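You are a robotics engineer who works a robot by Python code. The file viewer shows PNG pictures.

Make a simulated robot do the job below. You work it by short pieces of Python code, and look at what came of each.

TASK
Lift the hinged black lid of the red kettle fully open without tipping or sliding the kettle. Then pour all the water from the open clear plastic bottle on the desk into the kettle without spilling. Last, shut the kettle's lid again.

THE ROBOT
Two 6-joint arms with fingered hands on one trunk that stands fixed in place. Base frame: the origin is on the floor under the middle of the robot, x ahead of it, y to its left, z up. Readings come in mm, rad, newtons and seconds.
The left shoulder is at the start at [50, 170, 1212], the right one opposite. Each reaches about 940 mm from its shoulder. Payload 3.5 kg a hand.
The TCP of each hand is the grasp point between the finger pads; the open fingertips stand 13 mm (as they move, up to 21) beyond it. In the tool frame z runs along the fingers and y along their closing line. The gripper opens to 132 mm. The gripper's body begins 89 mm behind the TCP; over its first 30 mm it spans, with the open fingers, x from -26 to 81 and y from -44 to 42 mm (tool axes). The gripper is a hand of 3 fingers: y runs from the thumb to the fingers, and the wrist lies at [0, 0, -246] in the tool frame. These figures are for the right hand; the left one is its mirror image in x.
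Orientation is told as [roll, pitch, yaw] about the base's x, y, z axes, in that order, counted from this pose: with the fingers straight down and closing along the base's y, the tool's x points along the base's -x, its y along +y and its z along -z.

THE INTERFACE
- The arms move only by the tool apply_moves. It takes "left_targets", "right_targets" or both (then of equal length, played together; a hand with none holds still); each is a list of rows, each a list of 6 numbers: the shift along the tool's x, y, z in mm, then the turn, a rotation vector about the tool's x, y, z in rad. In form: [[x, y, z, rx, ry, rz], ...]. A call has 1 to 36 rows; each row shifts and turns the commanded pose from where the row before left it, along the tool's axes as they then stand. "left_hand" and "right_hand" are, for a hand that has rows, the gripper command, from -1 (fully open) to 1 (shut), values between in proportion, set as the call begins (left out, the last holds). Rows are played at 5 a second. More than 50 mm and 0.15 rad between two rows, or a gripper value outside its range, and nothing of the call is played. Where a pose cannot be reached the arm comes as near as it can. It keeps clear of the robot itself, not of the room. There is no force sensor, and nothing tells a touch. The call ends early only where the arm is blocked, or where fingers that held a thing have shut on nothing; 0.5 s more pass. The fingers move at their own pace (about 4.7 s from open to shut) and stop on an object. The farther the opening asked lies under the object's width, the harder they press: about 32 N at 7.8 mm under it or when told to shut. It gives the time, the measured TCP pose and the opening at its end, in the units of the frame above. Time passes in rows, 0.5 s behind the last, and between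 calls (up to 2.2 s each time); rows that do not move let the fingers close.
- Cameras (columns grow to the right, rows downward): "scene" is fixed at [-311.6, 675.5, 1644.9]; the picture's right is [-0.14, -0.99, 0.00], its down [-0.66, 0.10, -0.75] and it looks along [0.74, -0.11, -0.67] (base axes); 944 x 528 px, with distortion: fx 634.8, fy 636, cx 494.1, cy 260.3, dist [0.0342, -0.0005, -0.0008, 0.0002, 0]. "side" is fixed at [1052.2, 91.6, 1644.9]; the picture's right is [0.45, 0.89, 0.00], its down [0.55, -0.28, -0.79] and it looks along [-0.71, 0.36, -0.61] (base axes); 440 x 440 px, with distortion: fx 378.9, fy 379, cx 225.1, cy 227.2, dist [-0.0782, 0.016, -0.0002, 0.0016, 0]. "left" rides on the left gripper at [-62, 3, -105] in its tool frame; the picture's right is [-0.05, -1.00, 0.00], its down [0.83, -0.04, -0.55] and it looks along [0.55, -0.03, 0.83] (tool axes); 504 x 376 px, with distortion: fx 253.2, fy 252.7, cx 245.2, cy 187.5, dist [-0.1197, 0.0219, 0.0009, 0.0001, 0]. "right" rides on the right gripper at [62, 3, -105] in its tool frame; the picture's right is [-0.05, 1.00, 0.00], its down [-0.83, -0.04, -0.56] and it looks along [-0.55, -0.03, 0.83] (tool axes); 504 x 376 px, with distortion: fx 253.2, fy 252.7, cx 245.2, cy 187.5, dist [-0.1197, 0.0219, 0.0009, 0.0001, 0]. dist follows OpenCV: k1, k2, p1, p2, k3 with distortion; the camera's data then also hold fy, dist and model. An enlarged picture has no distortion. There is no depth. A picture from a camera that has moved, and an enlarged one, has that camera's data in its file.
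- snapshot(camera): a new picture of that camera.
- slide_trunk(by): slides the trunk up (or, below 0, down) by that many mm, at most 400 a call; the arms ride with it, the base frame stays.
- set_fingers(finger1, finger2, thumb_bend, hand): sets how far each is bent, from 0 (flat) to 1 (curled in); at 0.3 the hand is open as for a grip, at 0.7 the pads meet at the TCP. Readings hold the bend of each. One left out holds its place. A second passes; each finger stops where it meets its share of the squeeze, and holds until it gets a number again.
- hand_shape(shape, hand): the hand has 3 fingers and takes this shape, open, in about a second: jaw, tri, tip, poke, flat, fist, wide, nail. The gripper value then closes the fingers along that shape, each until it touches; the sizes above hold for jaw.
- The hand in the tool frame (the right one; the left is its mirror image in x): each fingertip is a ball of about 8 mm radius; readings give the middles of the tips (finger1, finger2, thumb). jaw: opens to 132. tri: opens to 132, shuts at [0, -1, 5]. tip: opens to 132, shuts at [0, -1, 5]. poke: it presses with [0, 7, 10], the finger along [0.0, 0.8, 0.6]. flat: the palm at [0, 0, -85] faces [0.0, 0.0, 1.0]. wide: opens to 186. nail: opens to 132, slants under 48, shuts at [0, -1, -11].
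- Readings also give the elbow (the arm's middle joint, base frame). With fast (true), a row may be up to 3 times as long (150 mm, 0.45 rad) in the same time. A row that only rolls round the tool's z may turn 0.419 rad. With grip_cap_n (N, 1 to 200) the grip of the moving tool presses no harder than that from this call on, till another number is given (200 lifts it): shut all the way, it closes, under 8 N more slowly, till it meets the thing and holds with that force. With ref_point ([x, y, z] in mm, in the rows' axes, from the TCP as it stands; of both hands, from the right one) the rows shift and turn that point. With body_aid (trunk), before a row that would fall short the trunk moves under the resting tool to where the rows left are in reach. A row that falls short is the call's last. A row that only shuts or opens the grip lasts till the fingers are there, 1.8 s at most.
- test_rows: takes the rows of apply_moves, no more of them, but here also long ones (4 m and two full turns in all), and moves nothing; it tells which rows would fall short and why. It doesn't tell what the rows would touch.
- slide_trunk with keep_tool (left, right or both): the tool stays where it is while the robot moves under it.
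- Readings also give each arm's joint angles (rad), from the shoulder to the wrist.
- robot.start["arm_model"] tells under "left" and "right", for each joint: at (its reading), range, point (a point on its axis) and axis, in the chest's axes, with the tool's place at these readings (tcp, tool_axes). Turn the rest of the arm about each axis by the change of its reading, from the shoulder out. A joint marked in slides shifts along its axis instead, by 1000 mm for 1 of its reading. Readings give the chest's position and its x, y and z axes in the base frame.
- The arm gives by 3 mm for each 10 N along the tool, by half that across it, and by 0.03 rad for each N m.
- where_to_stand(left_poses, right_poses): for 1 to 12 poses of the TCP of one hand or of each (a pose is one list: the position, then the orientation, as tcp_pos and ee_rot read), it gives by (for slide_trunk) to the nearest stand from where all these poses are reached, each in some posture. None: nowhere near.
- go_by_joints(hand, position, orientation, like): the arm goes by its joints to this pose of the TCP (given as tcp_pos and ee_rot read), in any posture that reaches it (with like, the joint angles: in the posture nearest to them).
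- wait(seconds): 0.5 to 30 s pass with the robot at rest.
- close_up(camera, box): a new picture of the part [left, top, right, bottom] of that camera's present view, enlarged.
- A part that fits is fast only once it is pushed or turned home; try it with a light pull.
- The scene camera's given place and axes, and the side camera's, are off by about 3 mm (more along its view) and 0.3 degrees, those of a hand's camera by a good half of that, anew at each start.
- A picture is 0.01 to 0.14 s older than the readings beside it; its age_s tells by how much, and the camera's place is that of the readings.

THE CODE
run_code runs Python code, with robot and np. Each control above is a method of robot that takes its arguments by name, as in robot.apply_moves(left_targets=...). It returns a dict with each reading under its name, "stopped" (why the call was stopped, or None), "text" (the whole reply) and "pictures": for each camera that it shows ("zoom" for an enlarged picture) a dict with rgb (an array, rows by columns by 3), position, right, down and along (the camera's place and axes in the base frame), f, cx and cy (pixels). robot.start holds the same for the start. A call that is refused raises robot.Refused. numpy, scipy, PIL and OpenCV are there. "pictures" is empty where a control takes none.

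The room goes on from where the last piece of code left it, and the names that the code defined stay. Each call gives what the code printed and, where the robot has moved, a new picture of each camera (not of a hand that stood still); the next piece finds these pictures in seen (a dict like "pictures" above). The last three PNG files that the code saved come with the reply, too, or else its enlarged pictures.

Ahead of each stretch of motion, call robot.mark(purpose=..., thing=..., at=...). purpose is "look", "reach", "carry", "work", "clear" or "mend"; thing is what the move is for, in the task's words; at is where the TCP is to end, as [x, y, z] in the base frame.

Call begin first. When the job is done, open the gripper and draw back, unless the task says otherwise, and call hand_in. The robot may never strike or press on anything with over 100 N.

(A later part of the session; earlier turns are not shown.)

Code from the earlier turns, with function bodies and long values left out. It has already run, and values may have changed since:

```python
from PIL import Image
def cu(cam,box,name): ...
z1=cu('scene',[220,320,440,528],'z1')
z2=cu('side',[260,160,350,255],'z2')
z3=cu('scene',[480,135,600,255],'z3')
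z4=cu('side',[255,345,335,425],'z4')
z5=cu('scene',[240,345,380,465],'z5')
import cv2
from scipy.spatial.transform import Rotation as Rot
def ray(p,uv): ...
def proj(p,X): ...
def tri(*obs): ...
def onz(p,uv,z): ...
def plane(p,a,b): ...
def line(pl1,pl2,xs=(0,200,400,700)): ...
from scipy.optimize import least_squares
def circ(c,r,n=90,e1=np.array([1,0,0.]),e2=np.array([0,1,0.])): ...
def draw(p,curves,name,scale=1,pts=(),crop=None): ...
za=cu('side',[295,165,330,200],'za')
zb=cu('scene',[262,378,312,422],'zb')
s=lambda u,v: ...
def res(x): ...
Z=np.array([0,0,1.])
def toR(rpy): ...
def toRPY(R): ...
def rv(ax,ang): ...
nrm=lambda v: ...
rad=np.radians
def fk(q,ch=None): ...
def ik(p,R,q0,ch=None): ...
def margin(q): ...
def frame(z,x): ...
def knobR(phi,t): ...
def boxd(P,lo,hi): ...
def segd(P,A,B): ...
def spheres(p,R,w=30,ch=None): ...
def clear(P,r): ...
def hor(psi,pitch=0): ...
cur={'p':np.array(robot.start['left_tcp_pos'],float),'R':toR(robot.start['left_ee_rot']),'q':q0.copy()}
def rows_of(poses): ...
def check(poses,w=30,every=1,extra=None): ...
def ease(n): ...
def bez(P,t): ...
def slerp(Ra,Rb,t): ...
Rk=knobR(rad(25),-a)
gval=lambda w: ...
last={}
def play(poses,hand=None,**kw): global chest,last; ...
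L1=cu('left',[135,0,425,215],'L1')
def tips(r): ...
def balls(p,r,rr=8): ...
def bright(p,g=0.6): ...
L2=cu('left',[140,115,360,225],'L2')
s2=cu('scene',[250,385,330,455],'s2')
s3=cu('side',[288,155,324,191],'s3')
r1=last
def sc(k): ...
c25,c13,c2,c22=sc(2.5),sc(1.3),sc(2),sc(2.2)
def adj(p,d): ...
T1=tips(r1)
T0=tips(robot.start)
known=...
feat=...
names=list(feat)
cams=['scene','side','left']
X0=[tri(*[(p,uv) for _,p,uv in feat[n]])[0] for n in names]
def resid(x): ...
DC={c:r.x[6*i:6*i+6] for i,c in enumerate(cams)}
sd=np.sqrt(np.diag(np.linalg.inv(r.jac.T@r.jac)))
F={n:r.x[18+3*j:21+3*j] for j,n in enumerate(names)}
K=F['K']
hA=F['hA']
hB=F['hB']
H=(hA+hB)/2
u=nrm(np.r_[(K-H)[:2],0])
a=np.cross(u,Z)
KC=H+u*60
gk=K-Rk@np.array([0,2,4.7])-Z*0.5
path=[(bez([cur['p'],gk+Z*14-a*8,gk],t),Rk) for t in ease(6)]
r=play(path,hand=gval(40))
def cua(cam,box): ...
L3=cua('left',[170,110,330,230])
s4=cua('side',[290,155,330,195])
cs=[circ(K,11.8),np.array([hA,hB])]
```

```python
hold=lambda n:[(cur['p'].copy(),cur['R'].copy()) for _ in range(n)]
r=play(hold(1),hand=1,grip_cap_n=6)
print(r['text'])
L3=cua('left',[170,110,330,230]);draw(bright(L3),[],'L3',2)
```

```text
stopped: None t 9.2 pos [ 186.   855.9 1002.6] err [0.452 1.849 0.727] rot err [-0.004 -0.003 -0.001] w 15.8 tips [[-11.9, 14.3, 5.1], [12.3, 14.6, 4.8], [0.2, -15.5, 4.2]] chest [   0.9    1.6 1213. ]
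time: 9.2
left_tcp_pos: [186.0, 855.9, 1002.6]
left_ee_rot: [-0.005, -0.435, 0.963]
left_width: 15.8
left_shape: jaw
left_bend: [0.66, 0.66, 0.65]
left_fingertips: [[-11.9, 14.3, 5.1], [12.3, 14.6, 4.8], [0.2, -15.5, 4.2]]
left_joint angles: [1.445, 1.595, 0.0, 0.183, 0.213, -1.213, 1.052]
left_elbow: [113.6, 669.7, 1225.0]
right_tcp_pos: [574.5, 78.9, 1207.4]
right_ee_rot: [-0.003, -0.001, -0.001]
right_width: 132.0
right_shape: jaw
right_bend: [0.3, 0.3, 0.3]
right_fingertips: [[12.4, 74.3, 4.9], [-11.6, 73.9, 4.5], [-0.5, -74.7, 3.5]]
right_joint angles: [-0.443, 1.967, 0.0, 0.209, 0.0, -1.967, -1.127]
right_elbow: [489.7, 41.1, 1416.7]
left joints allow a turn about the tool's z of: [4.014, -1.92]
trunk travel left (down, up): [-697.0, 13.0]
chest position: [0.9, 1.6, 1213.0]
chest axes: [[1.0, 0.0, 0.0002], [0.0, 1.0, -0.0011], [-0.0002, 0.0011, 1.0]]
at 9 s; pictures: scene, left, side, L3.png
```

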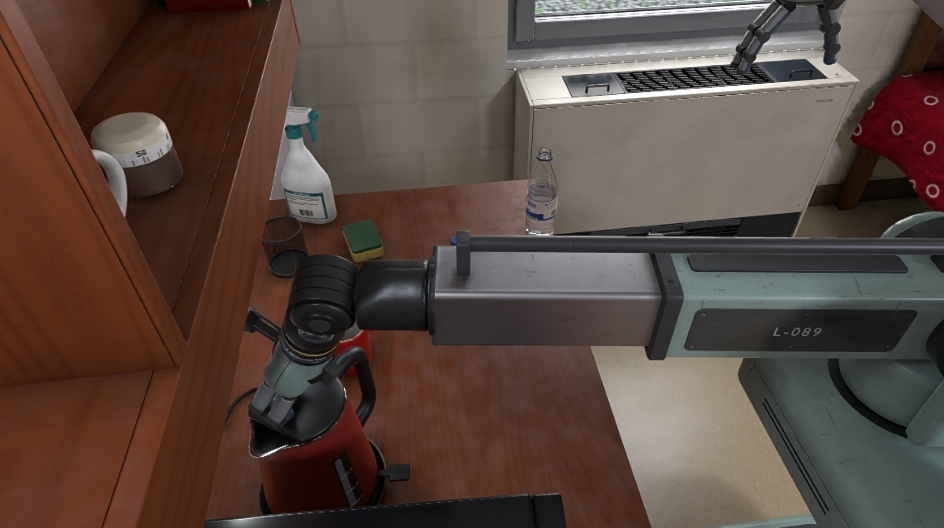

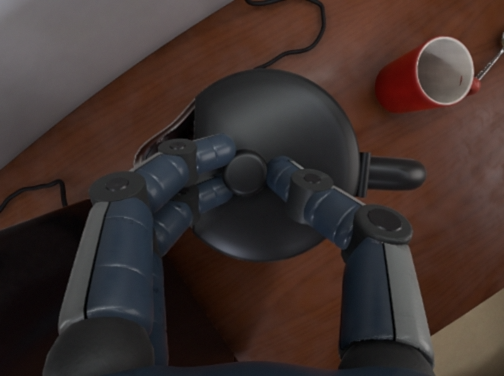

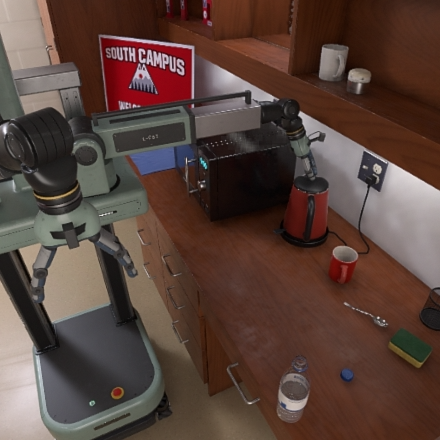

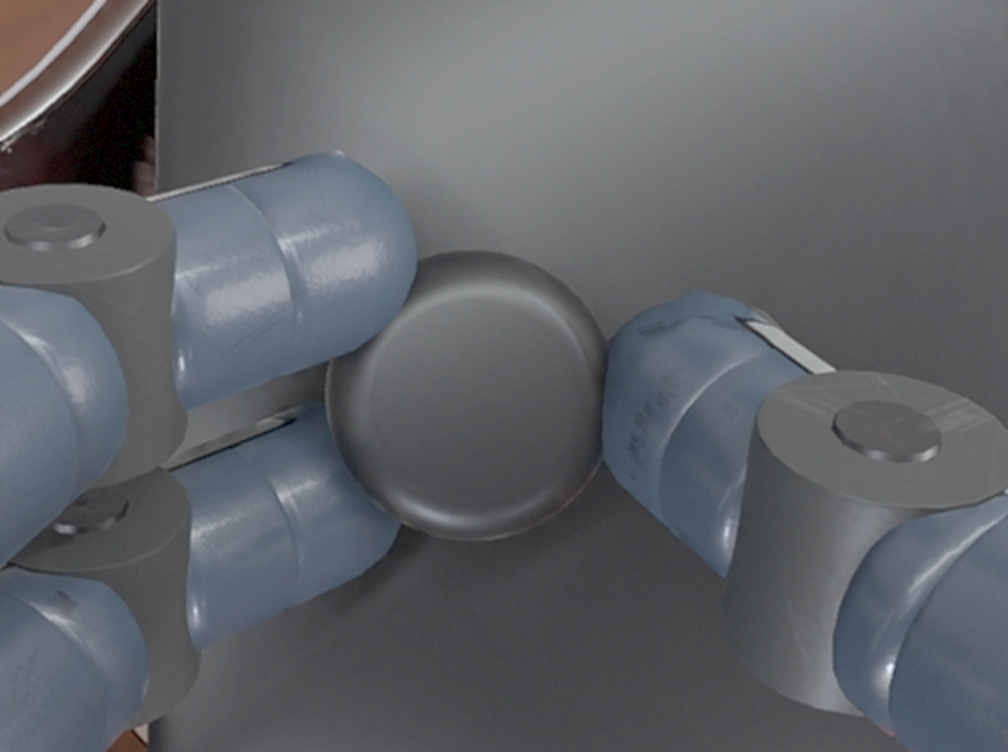

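```python
def lidpose(th,p0=None,R0_=None):
    p0=gk if p0 is None else p0;R0_=Rk if R0_ is None else R0_
    Q=rv(a,rad(th));return H+Q@(p0-H),Q@R0_
def match(ref,img,box,pad=25):
    l,t,r_,b=box;g=lambda x:cv2.GaussianBlur(x.astype(np.float32),(0,0),1)
    T=g(ref)[t:b,l:r_];l0,t0=max(l-pad,0),max(t-pad,0);I=g(img)[t0:b+pad,l0:r_+pad]
    M=cv2.matchTemplate(I,T,cv2.TM_CCOEFF_NORMED);_,mx,_,(x,y)=cv2.minMaxLoc(M)
    def sub(m0,m1,m2): return 0.5*(m0-m2)/(m0-2*m1+m2)
    dx=sub(*M[y,x-1:x+2]) if 0<x<M.shape[1]-1 else 0;dy=sub(*M[y-1:y+2,x]) if 0<y<M.shape[0]-1 else 0
    return np.array([x+dx+l0-l,y+dy+t0-t]),round(mx,2)
def kmon(show=True):
    p=robot.close_up(camera='scene',box=[220,320,440,528])['pictures']['zoom']
    q=robot.close_up(camera='side',box=[260,160,350,255])['pictures']['zoom']
    for n,ref,im,box,k in [('spout',z1,p,(262,300,340,355),.48),('gauge',z1,p,(480,335,555,440),.53),('switch',z1,p,(610,355,680,412),.58),('side handle',z2,q,(205,200,275,385),.73),('side switch',z2,q,(62,308,135,350),.8)]:
        d,m=match(ref['rgb'],im['rgb'],box);print(n,(d*k).round(1),m,end=' | ')
    print()
    return adj(p,DC['scene']),adj(q,DC['side'])
def lidcurves(th):
    Q=rv(a,rad(th));c=circ(KC+Z*7.5,56.5);c=c[(c-H)@u<101]
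    return [H+(x-H)@Q.T for x in (c,circ(K,11.8))]
def lidview(th):
    kmon()
    p=cua('scene',[235,300,400,470]);q=cua('side',[275,140,355,220])
    A=draw(bright(p),lidcurves(th),None,1.5,crop=(200,0,760,523));B_=draw(bright(q),lidcurves(th),None,784/440)
    Image.fromarray(np.hstack([A[:784],B_[:784]])).save('lv.png')
kmon()
robot.mark(purpose='work',thing='kettle lid',at=[float(v) for v in lidpose(100)[0]])
r=play([lidpose(t) for t in (1,3,5.5,8)]);lidview(8)
```

```text
spout [-0.1  0.2] 0.91 | gauge [0.  0.1] 0.98 | switch [0. 0.] 1.0 | side handle [ 0. -0.] 1.0 | side switch [-0.1  0. ] 1.0 | 
stopped: None t 10.5 pos [ 188.5  851.9 1012.3] err [-0.623  0.333  0.634] rot err [-0.003  0.001 -0.001] w 14.9 tips [[-11.9, 14.3, 5.1], [12.3, 14.6, 4.8], [0.3, -16.9, 4.1]] chest [   1.1    1.5 1213. ]
spout [0.1 0.2] 0.99 | gauge [-0.   0.1] 0.99 | switch [0.  0.1] 1.0 | side handle [-0.  -0.1] 1.0 | side switch [-0.1  0. ] 1.0 |
at 11 s; pictures: scene, left, side, lv.png
```

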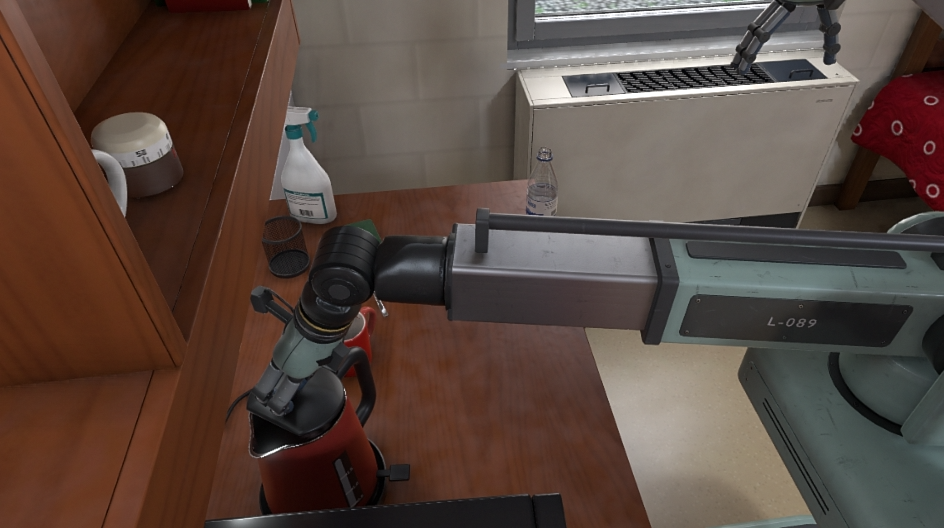

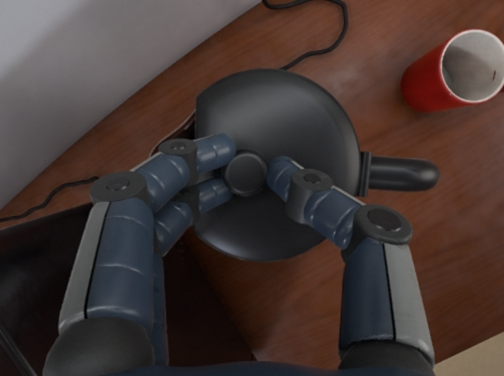

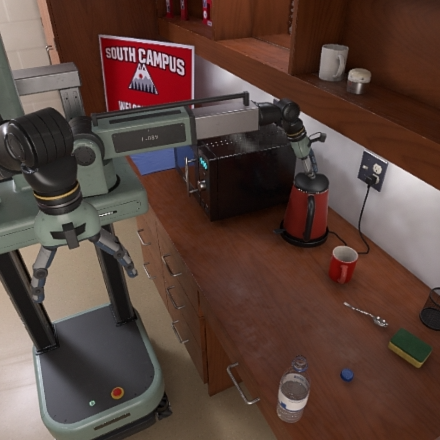

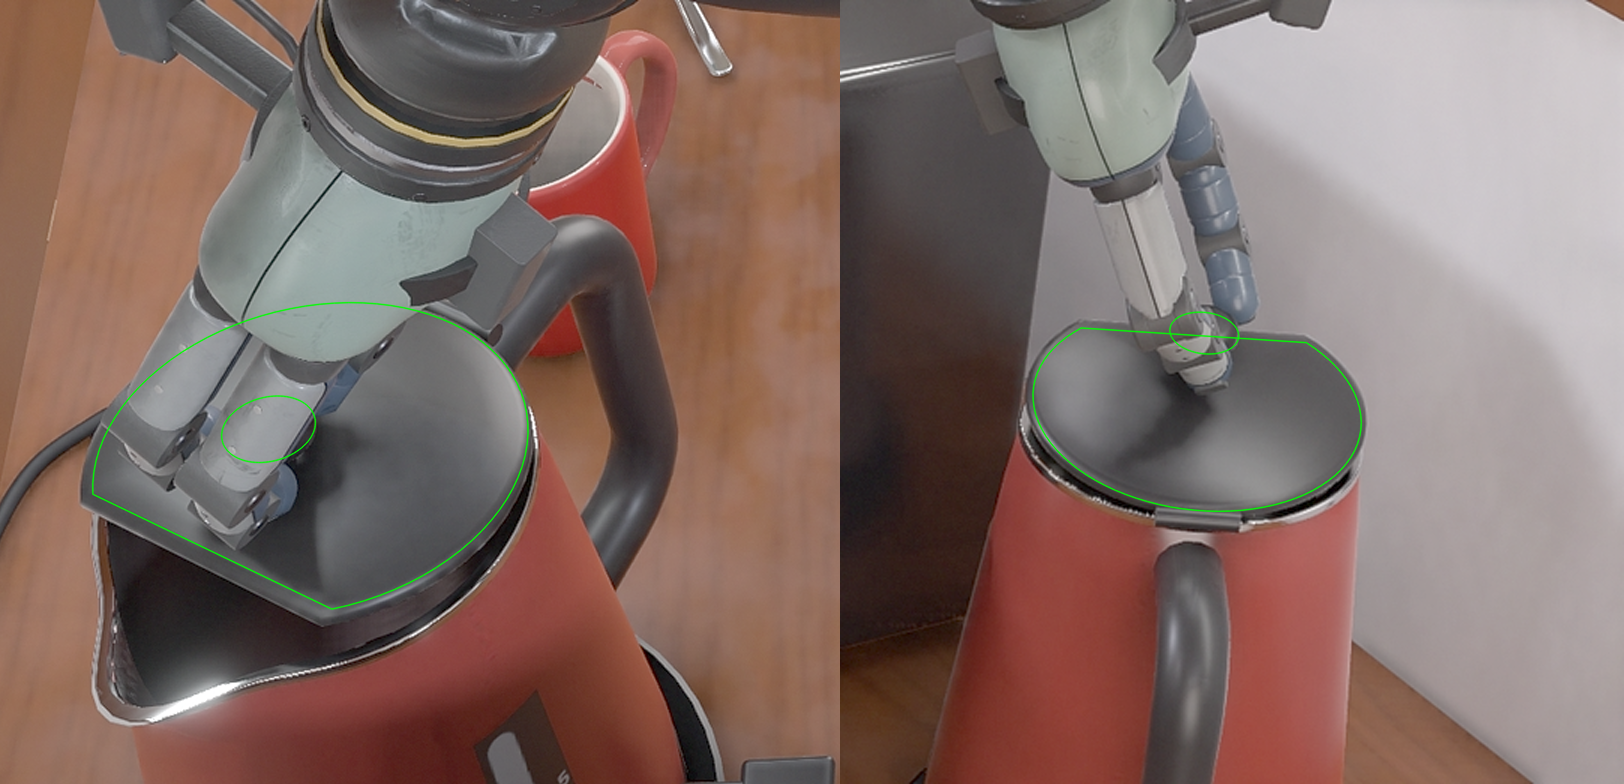

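```python
Lref=robot.close_up(camera='left',box=[160,55,400,235])['pictures']['zoom']
r=play([lidpose(8+62*t) for t in ease(18)]);lidview(70)
Ln=robot.close_up(camera='left',box=[160,55,400,235])['pictures']['zoom']
Image.fromarray(np.hstack([draw(bright(Lref),[],None,1.5),draw(bright(Ln),[],None,1.5)])).save('ll.png')
```

```text
stopped: None t 14.7 pos [ 245.6  814.6 1052.2] err [ 0.805  1.719 -0.257] rot err [-0.006 -0.003 -0.001] w 13.7 tips [[-11.9, 14.3, 5.1], [12.3, 14.6, 4.8], [0.3, -16.9, 4.1]] chest [   0.6    0.7 1211.5]
spout [0.1 0.2] 0.98 | gauge [-0.1  0.2] 0.99 | switch [-0.1  0.1] 1.0 | side handle [ 0.1 -0.1] 1.0 | side switch [ 0.  -0.1] 1.0 |
at 15 s; pictures: scene, left, side, lv.png, ll.png
```

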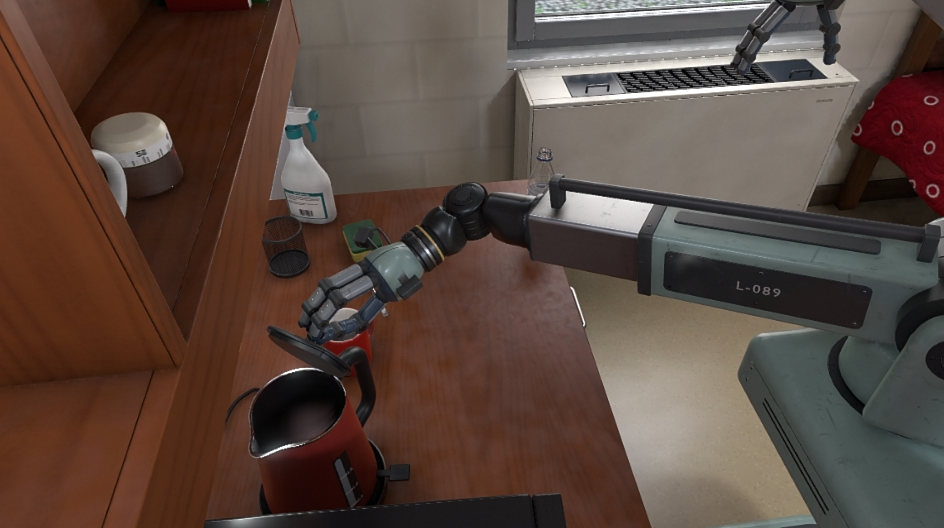

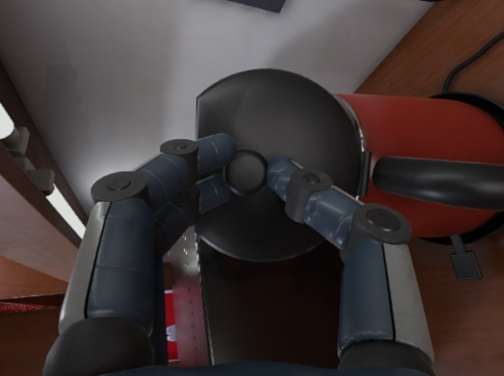

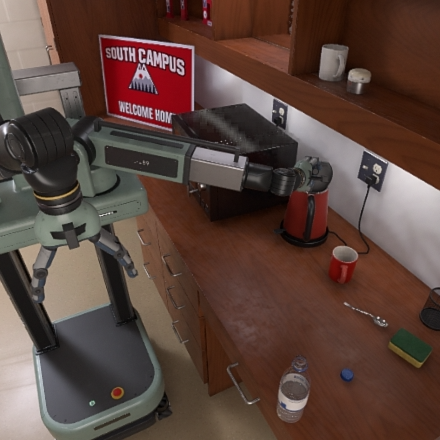

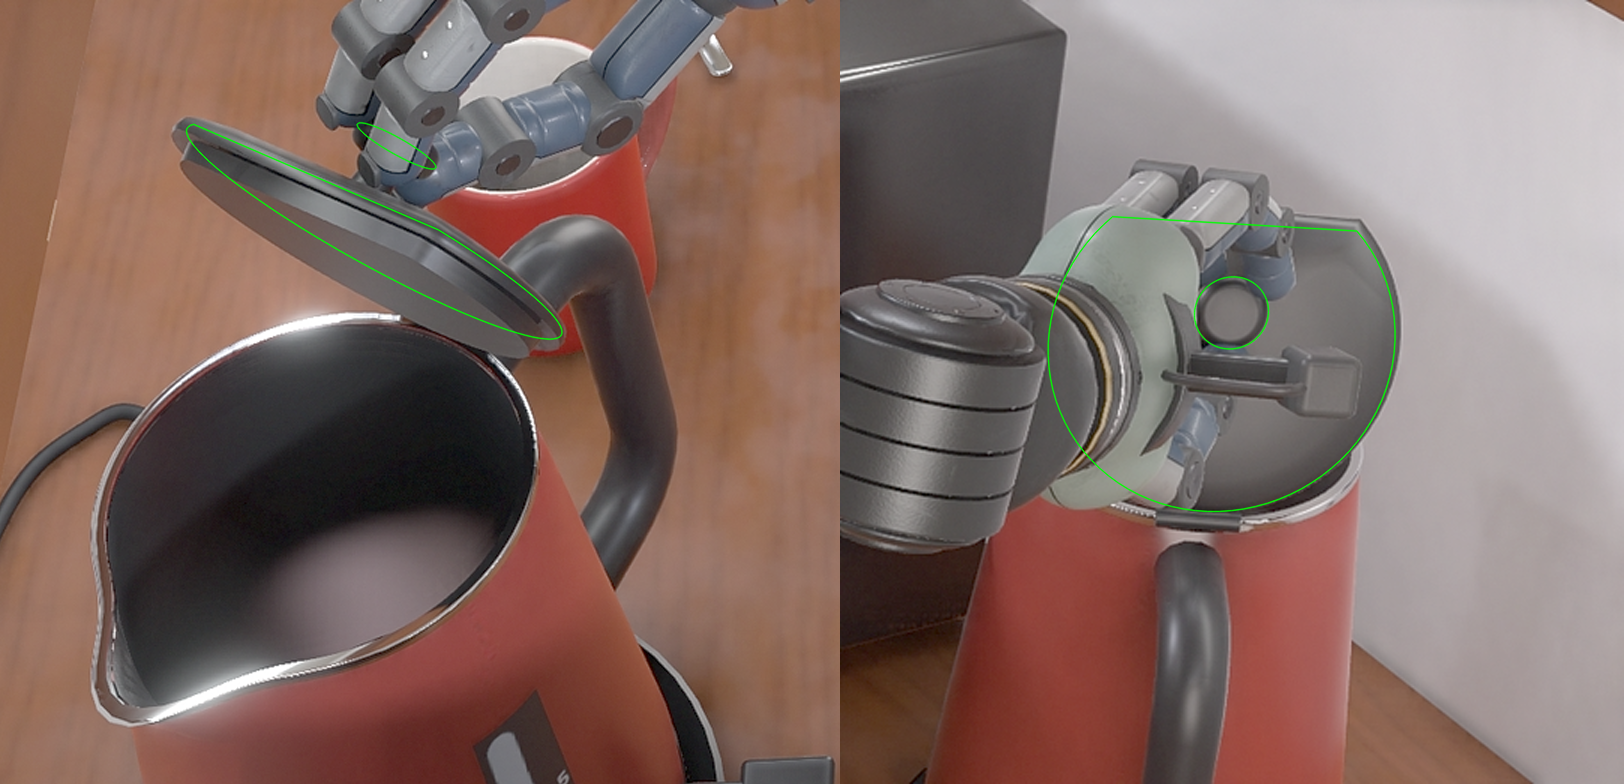

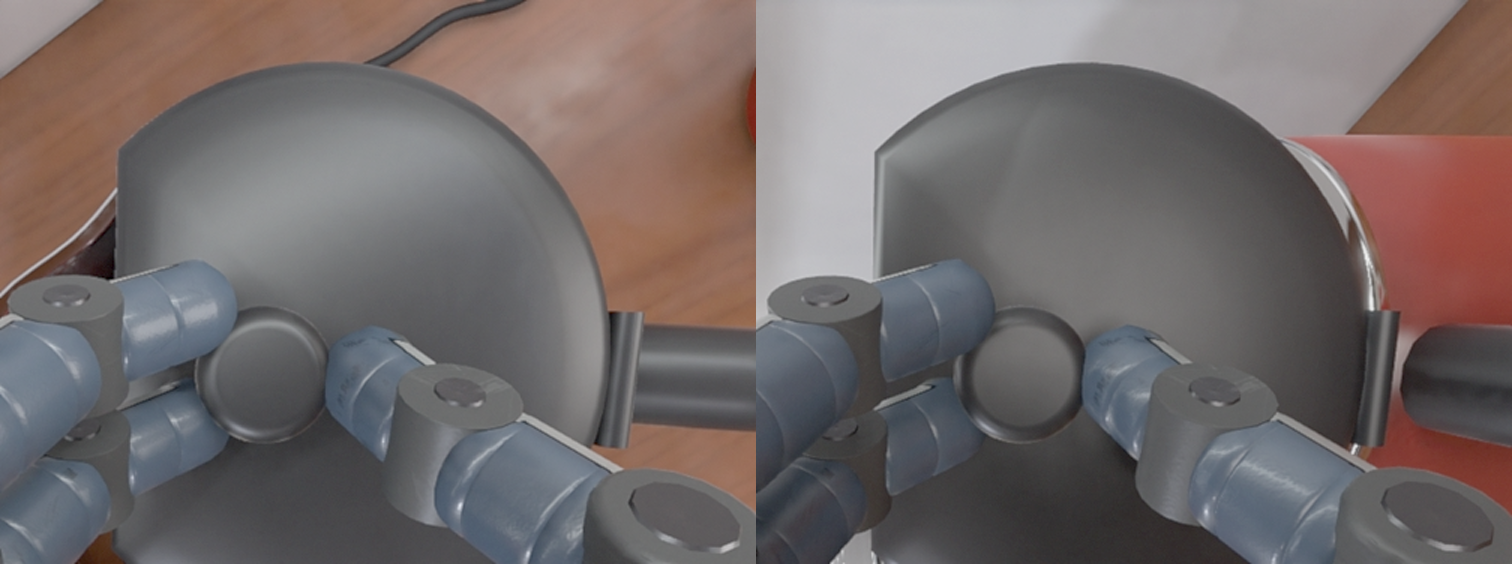

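```python
th=70
def state():
    p=robot.close_up(camera='scene',box=[220,320,440,528])['pictures']['zoom']
    d,m=match(z1['rgb'],p['rgb'],(262,300,340,355))
    L=robot.close_up(camera='left',box=[160,55,400,235])['pictures']['zoom']
    d2,m2=match(Ln['rgb'],L['rgb'],(140,212,210,288),15)
    d3,m3=match(Ln['rgb'],L['rgb'],(65,75,125,135),15)
    return d*.48,d2*.25,d3*.28,L
for nxt in (76,82,87,92,97,102,107,112):
    r=play([lidpose((th+nxt)/2),lidpose(nxt)]);th=nxt
    d,d2,d3,L=state();print(th,'kettle',d,'knob',d2,'corner',d3)
    if np.linalg.norm(d)>0.7 or np.linalg.norm(d2)>0.6 or r['stopped']: break
lidview(th)
Image.fromarray(np.hstack([draw(bright(Ln),[],None,1.5),draw(bright(L),[],None,1.5)])).save('ll.png')
```

```text
stopped: None t 15.7 pos [ 252.   809.9 1051.2] err [ 0.611  1.601 -0.841] rot err [-0.003 -0.003 -0.001] w 13.7 tips [[-11.9, 14.3, 5.1], [12.3, 14.6, 4.8], [0.3, -16.9, 4.1]] chest [   0.6    0.6 1211.5]
76 kettle [0.055 0.231] knob [-0.279  0.073] corner [0.382 0.125]
stopped: None t 16.7 pos [ 259.3  804.1 1050.6] err [ 1.39   0.333 -0.188] rot err [-0.001 -0.002 -0.002] w 13.7 tips [[-11.9, 14.3, 5.1], [12.3, 14.6, 4.8], [0.3, -16.9, 4.1]] chest [   0.6    0.6 1211.5]
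82 kettle [0.073 0.189] knob [-0.502 -0.023] corner [ 1.494 -0.997]
stopped: None t 17.5 pos [ 263.2  801.9 1049.2] err [-0.039  1.836  0.085] rot err [-0.002 -0.002 -0.003] w 13.5 tips [[-11.9, 14.3, 5.1], [12.1, 16.6, 5.7], [0.3, -15.0, 3.9]] chest [   0.4    0.6 1211.6]
87 kettle [ 2.085 -4.263] knob [-1.002 -0.085] corner [ 2.981 -0.864]
spout [ 2.1 -4.3] 0.97 | gauge [ 1.7 -2.9] 0.98 | switch [ 0.4 -1.2] 0.98 | side handle [1.1 0. ] 0.98 | side switch [-0.   0.1] 0.99 |
at 18 s; pictures: scene, left, side, lv.png, ll.png
```

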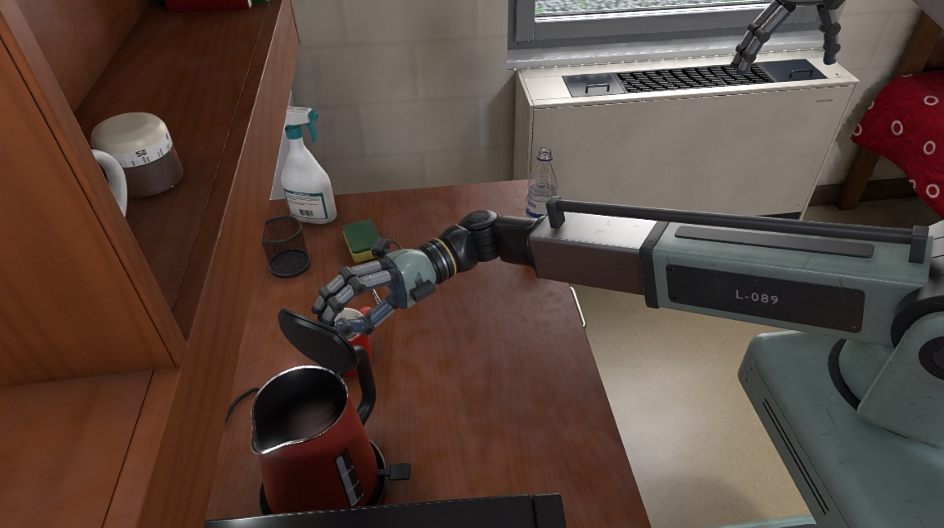

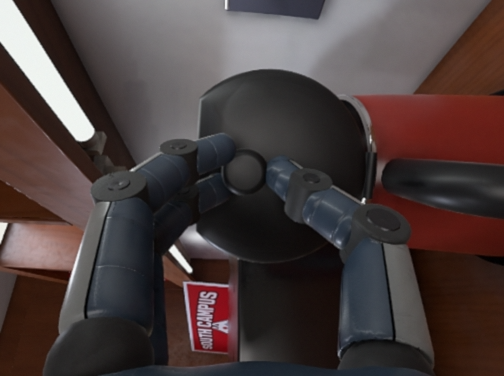

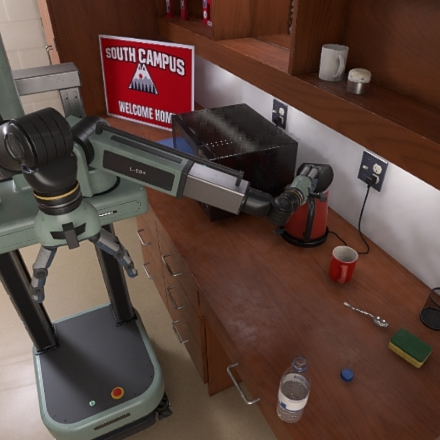

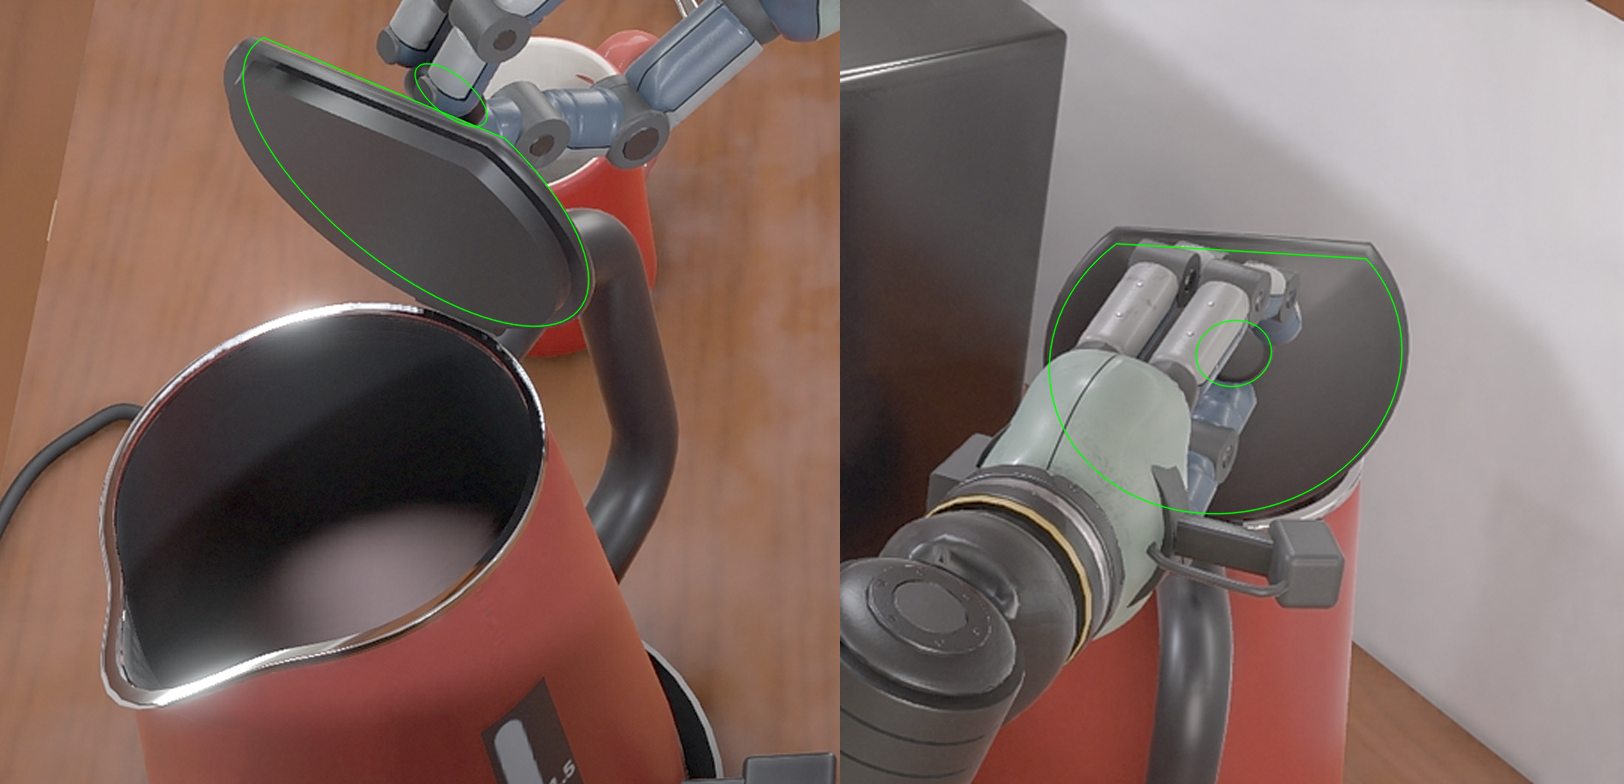

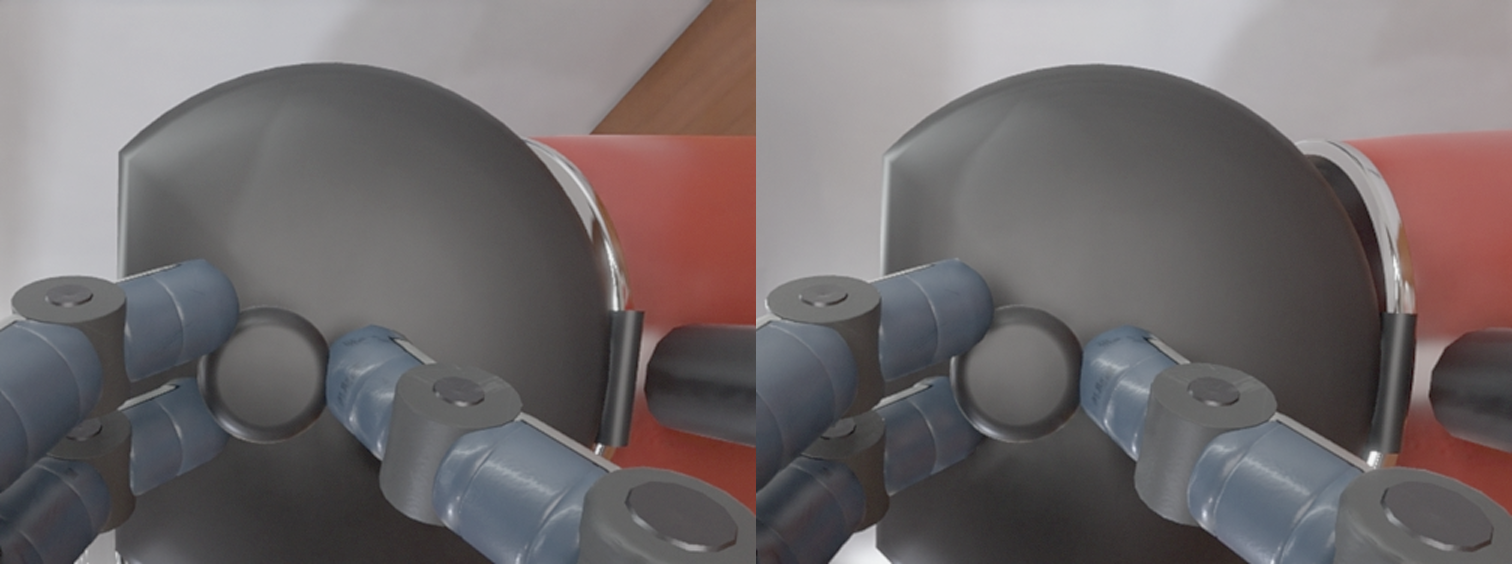

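```python
robot.mark(purpose='clear',thing='kettle lid',at=[float(v) for v in lidpose(82)[0]])
r=play([lidpose(t) for t in (85.5,83.5,82)]);th=82
kmon()
r=play(hold(1),hand=gval(42))
lidview(81)
```

```text
stopped: None t 18.5 pos [ 257.6  804.4 1051.1] err [-0.31   0.633  0.312] rot err [-0.     0.002 -0.004] w 13.7 tips [[-11.9, 14.3, 5.1], [12.1, 16.6, 5.7], [0.3, -15.0, 3.9]] chest [   0.6    0.6 1211.5]
spout [2.  1.1] 0.99 | gauge [ 2.3 -0.5] 0.99 | switch [ 1.  -1.4] 0.96 | side handle [ 1.  -0.1] 0.99 | side switch [-0.4  1. ] 0.99 | 
stopped: None t 19.7 pos [ 257.9  804.2 1052.1] err [-0.01   0.433  1.312] rot err [ 0.002  0.002 -0.003] w 41.1 tips [[-12.0, 28.6, 5.0], [11.8, 29.0, 6.4], [-0.1, -29.6, 5.0]] chest [   0.4    0.3 1211.5]
spout [2.  1.1] 0.99 | gauge [ 2.3 -0.5] 0.99 | switch [ 1.  -1.4] 0.96 | side handle [ 1.  -0.1] 0.99 | side switch [-0.4  1. ] 0.99 |
at 20 s; pictures: scene, left, side, lv.png
```

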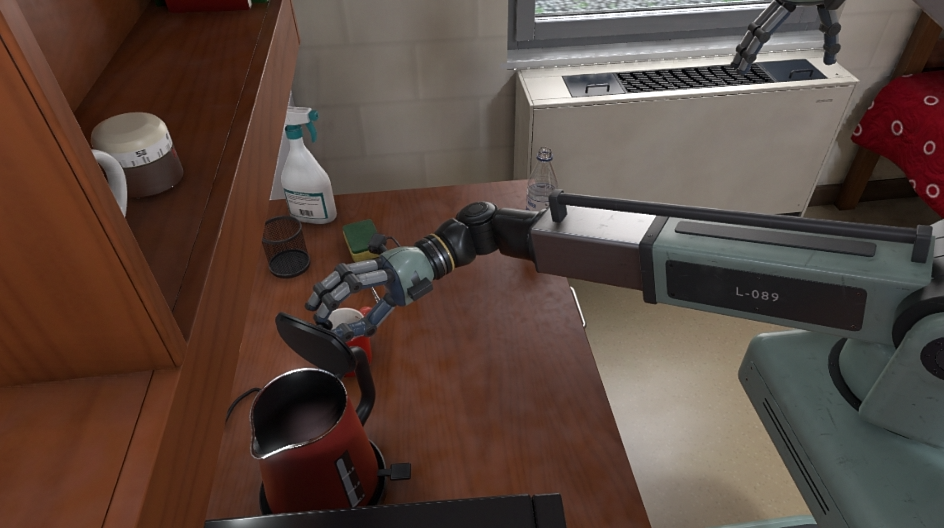

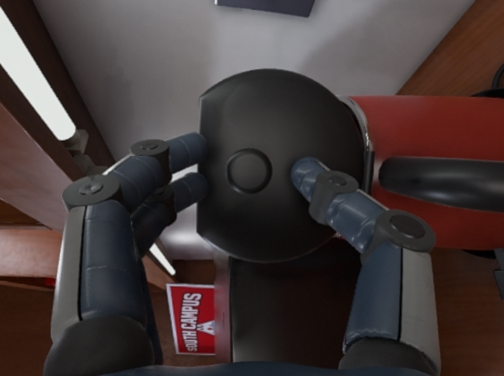

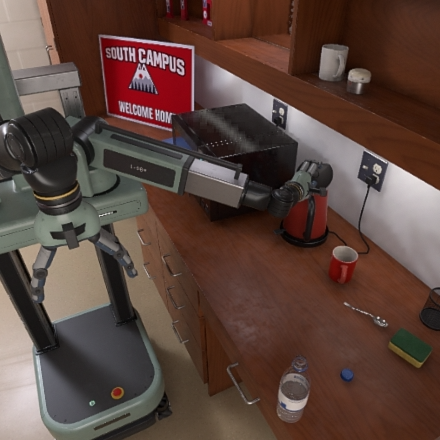

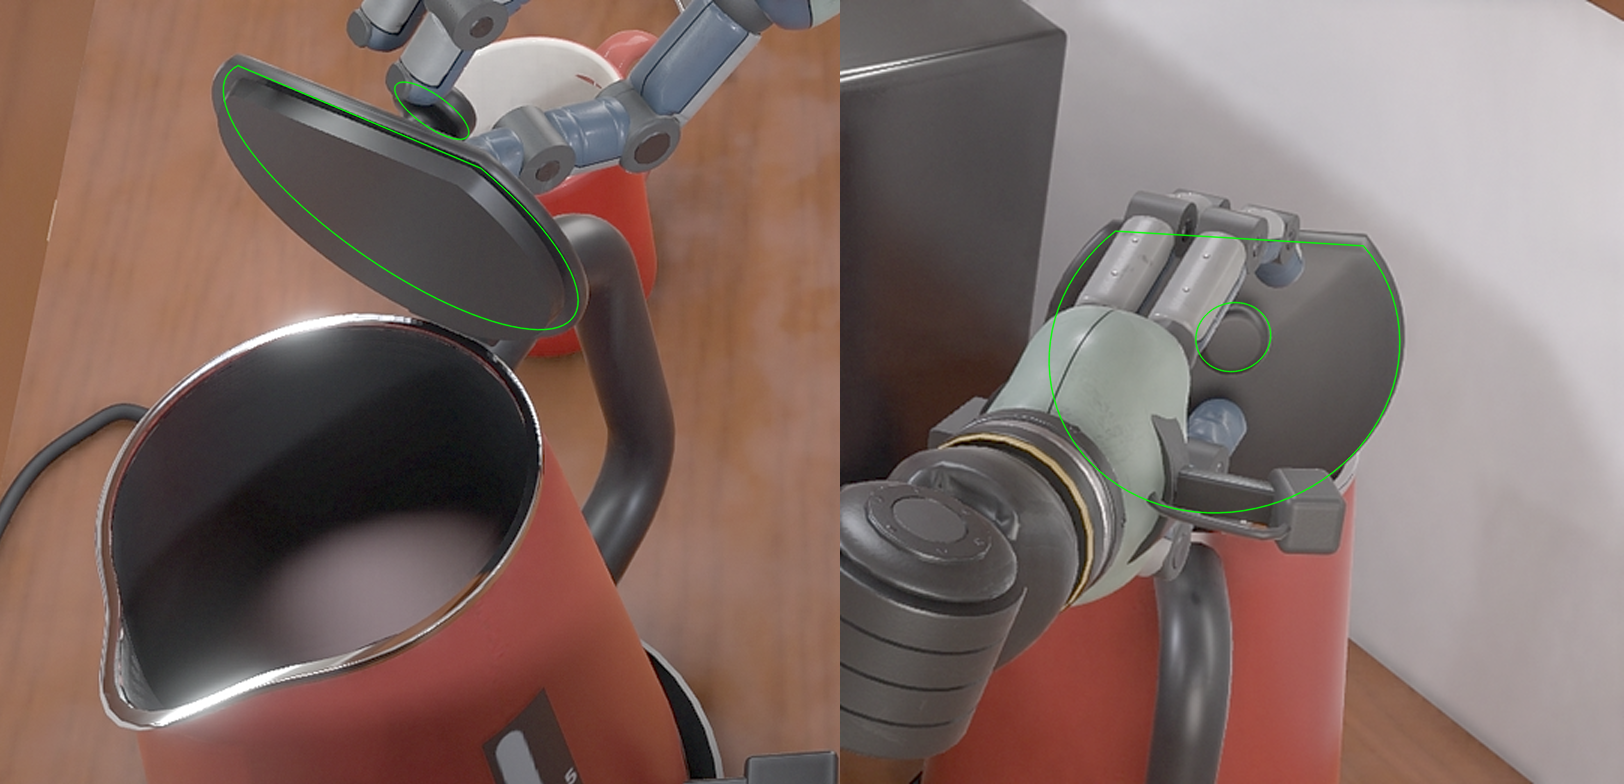

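```python
z4a=adj(z4,DC['side']);z3a=adj(z3,DC['scene'])
print(onz(z4a,c2(100,470),762),onz(z4a,c2(330,850),762),onz(z3a,(545,490),762))
B=F['B'].copy();print(B)
def horU(psi): return frame(np.array([np.cos(psi),np.sin(psi),0]),Z)
Rb=horU(rad(48));gb=np.array([B[0],B[1],853.])+Rb[:,2]*10
preb=gb-Rb[:,2]*95+Z*8
def bclear(p,R,w=105):
    P,r=spheres(p,R,w);return int((segd(P,np.array([B[0],B[1],770]),np.array([B[0],B[1],950]))-32-r).min())
def resample(fn,n,prof=None,wrot=250):
    ts=np.linspace(0,1,400);ps=[fn(t) for t in ts]
    ds=[np.hypot(np.linalg.norm(ps[i+1][0]-ps[i][0]),wrot*Rot.from_matrix(ps[i][1].T@ps[i+1][1]).magnitude()) for i in range(399)]
    s_=np.r_[0,np.cumsum(ds)];s_/=s_[-1]
    return [fn(np.interp(x,s_,ts)) for x in (ease(n) if prof is None else prof)]
sm=lambda t:(lambda x:x*x*(3-2*x))(np.clip(t,0,1))
p0,Ra=cur['p'].copy(),cur['R'].copy()
fn=lambda t:(bez([p0,p0-Ra[:,2]*170,[520,420,960],preb-Rb[:,2]*70+Z*15,preb],t),slerp(Ra,Rb,sm((t-0.04)/0.9)))
path=resample(fn,30)
check(path,w=105,every=2,extra=bclear)
sv=dict(cur);cur.update(p=path[-1][0],R=path[-1][1]);cur.update(sv)
print(ik(gb,Rb,np.array([.15,.95,0,.22,-2.2,-.9,.8])))
print(robot.test_rows(left_targets=rows_of(path+[(gb,Rb)]))['text'])
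```

```text
[661.033 393.982 762.   ] [757.48  393.647 762.   ] [685.416 393.342 762.   ]
[736.211 420.683 973.334]
n 30 max step 30.7 0.118
0 [ 262.  796. 1052.] [ 0.89  1.33  0.    0.13 -1.53 -1.18  1.84] 0.128 {'hutch': 82, 'mw': 209, 'desk': 219, 'handle': 15, 'mug': 164} 326
2 [ 277.  771. 1053.] [ 0.84  1.33  0.    0.12 -1.52 -1.23  1.84] 0.119 {'hutch': 93, 'mw': 222, 'desk': 220, 'handle': 21, 'mug': 162} 304
4 [ 299.  736. 1052.] [ 0.76  1.31  0.    0.11 -1.53 -1.3   1.84] 0.108 {'hutch': 120, 'mw': 240, 'desk': 218, 'handle': 46, 'mug': 163} 273
6 [ 327.  694. 1046.] [ 0.67  1.28  0.    0.1  -1.56 -1.37  1.84] 0.097 {'hutch': 158, 'mw': 259, 'desk': 211, 'handle': 87, 'mug': 165} 238
8 [ 359.  648. 1035.] [ 0.56  1.22  0.    0.09 -1.62 -1.43  1.82] 0.09 {'hutch': 205, 'mw': 276, 'desk': 200, 'handle': 135, 'mug': 177} 207
10 [ 394.  601. 1021.] [ 0.44  1.15  0.    0.09 -1.68 -1.49  1.77] 0.089 {'hutch': 258, 'mw': 293, 'desk': 185, 'handle': 185, 'mug': 197} 192
12 [ 429.  554. 1004.] [ 0.33  1.08  0.    0.09 -1.76 -1.52  1.69] 0.092 {'hutch': 314, 'mw': 309, 'desk': 167, 'handle': 235, 'mug': 224} 178
14 [465. 509. 985.] [ 0.22  1.01  0.    0.1  -1.83 -1.53  1.58] 0.097 {'hutch': 369, 'mw': 323, 'desk': 149, 'handle': 282, 'mug': 255} 158
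16 [501. 467. 965.] [ 0.14  0.96  0.    0.1  -1.9  -1.5   1.44] 0.102 {'hutch': 423, 'mw': 335, 'desk': 117, 'handle': 325, 'mug': 286} 149
18 [535. 430. 944.] [ 0.07  0.92  0.    0.11 -1.95 -1.43  1.3 ] 0.107 {'hutch': 474, 'mw': 345, 'desk': 103, 'handle': 366, 'mug': 316} 108
20 [567. 398. 925.] [ 0.02  0.9   0.    0.11 -2.   -1.34  1.16] 0.111 {'hutch': 502, 'mw': 352, 'desk': 103, 'handle': 403, 'mug': 344} 82
22 [596. 373. 906.] [-0.01  0.89  0.    0.12 -2.03 -1.24  1.03] 0.115 {'hutch': 524, 'mw': 358, 'desk': 108, 'handle': 435, 'mug': 369} 74
24 [624. 356. 890.] [-0.02  0.9   0.    0.12 -2.05 -1.14  0.91] 0.122 {'hutch': 541, 'mw': 363, 'desk': 108, 'handle': 462, 'mug': 389} 75
26 [649. 347. 875.] [-0.02  0.91  0.    0.13 -2.06 -1.05  0.82] 0.135 {'hutch': 551, 'mw': 369, 'desk': 100, 'handle': 483, 'mug': 403} 76
28 [673. 352. 863.] [-0.    0.92  0.    0.16 -2.07 -1.01  0.8 ] 0.124 {'hutch': 553, 'mw': 376, 'desk': 90, 'handle': 493, 'mug': 406} 66
29 [679. 358. 861.] [ 0.01  0.92  0.    0.16 -2.08 -1.    0.8 ] 0.117 {'hutch': 549, 'mw': 377, 'desk': 88, 'handle': 492, 'mug': 404} 60
every row is in reach
left fingertips at the last pose, as now bent (base frame): [[704.0, 342.0, 849.0], [704.0, 343.0, 873.0], [660.0, 382.0, 861.0]]
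[ 0.142  0.977  0.     0.223 -2.16  -0.881  0.811]
every row is in reach
left fingertips at the last pose, as now bent (base frame): [[767.0, 413.0, 841.0], [768.0, 413.0, 865.0], [723.0, 452.0, 853.0]]
at 20 s; pictures: scene, side
```

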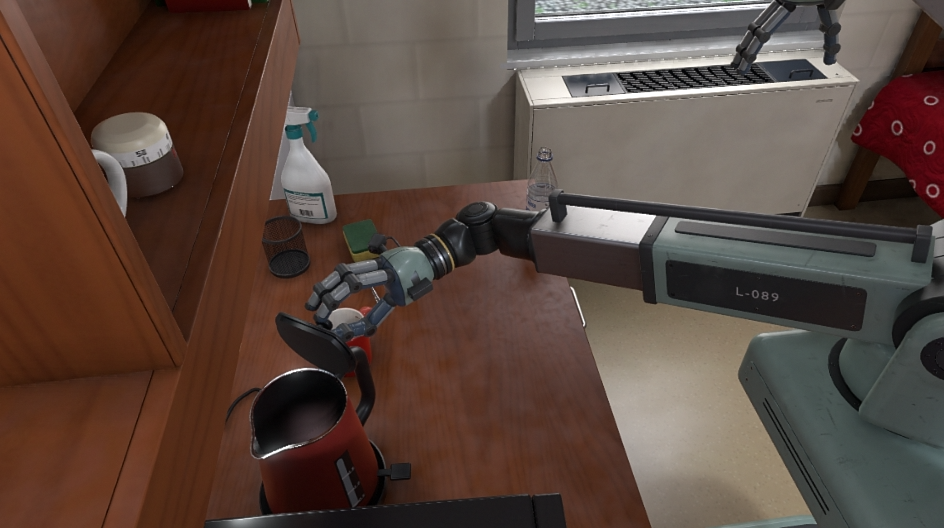

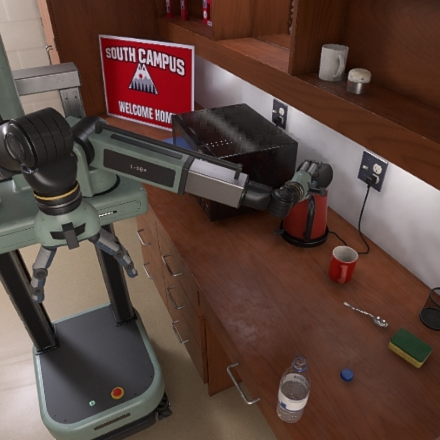

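```python
robot.mark(purpose='clear',thing='kettle lid',at=[float(v) for v in path[2][0]])
r=play(path[:3])
robot.mark(purpose='reach',thing='clear plastic bottle',at=[float(v) for v in gb])
r=play(path[3:],hand=gval(108))
lidview(80)
Lb=adj(robot.snapshot(camera='left')['pictures']['left'],DC['left'])
def bottle_curves(p=None):
    return [circ([B[0],B[1],z],rr) for z,rr in [(B[2],13),(870,32),(820,32)]]
draw(bright(Lb),bottle_curves()+balls(Lb,last),'Lb',2.4)
```

```text
stopped: None t 20.8 pos [ 277.4  771.2 1054.1] err [ 0.13  -0.171  0.905] rot err [ 0.001  0.    -0.004] w 40.8 tips [[-12.0, 28.6, 5.0], [11.8, 29.0, 6.4], [0.7, -30.3, 4.0]] chest [  -0.3    0.8 1210.5]
stopped: None t 27.2 pos [679.7 357.2 860.7] err [ 0.365 -0.315 -0.3  ] rot err [-0.001  0.001 -0.005] w 105.3 tips [[-11.8, 61.4, 5.3], [11.8, 61.2, 4.8], [0.0, -63.5, 3.6]] chest [  -0.1    0.4 1210.5]
spout [2.  1.1] 0.99 | gauge [ 2.3 -0.5] 0.99 | switch [ 1.  -1.4] 0.96 | side handle [ 1.  -0.1] 0.99 | side switch [-0.6  1. ] 0.99 |
at 27 s; pictures: scene, left, side, lv.png, Lb.png
```

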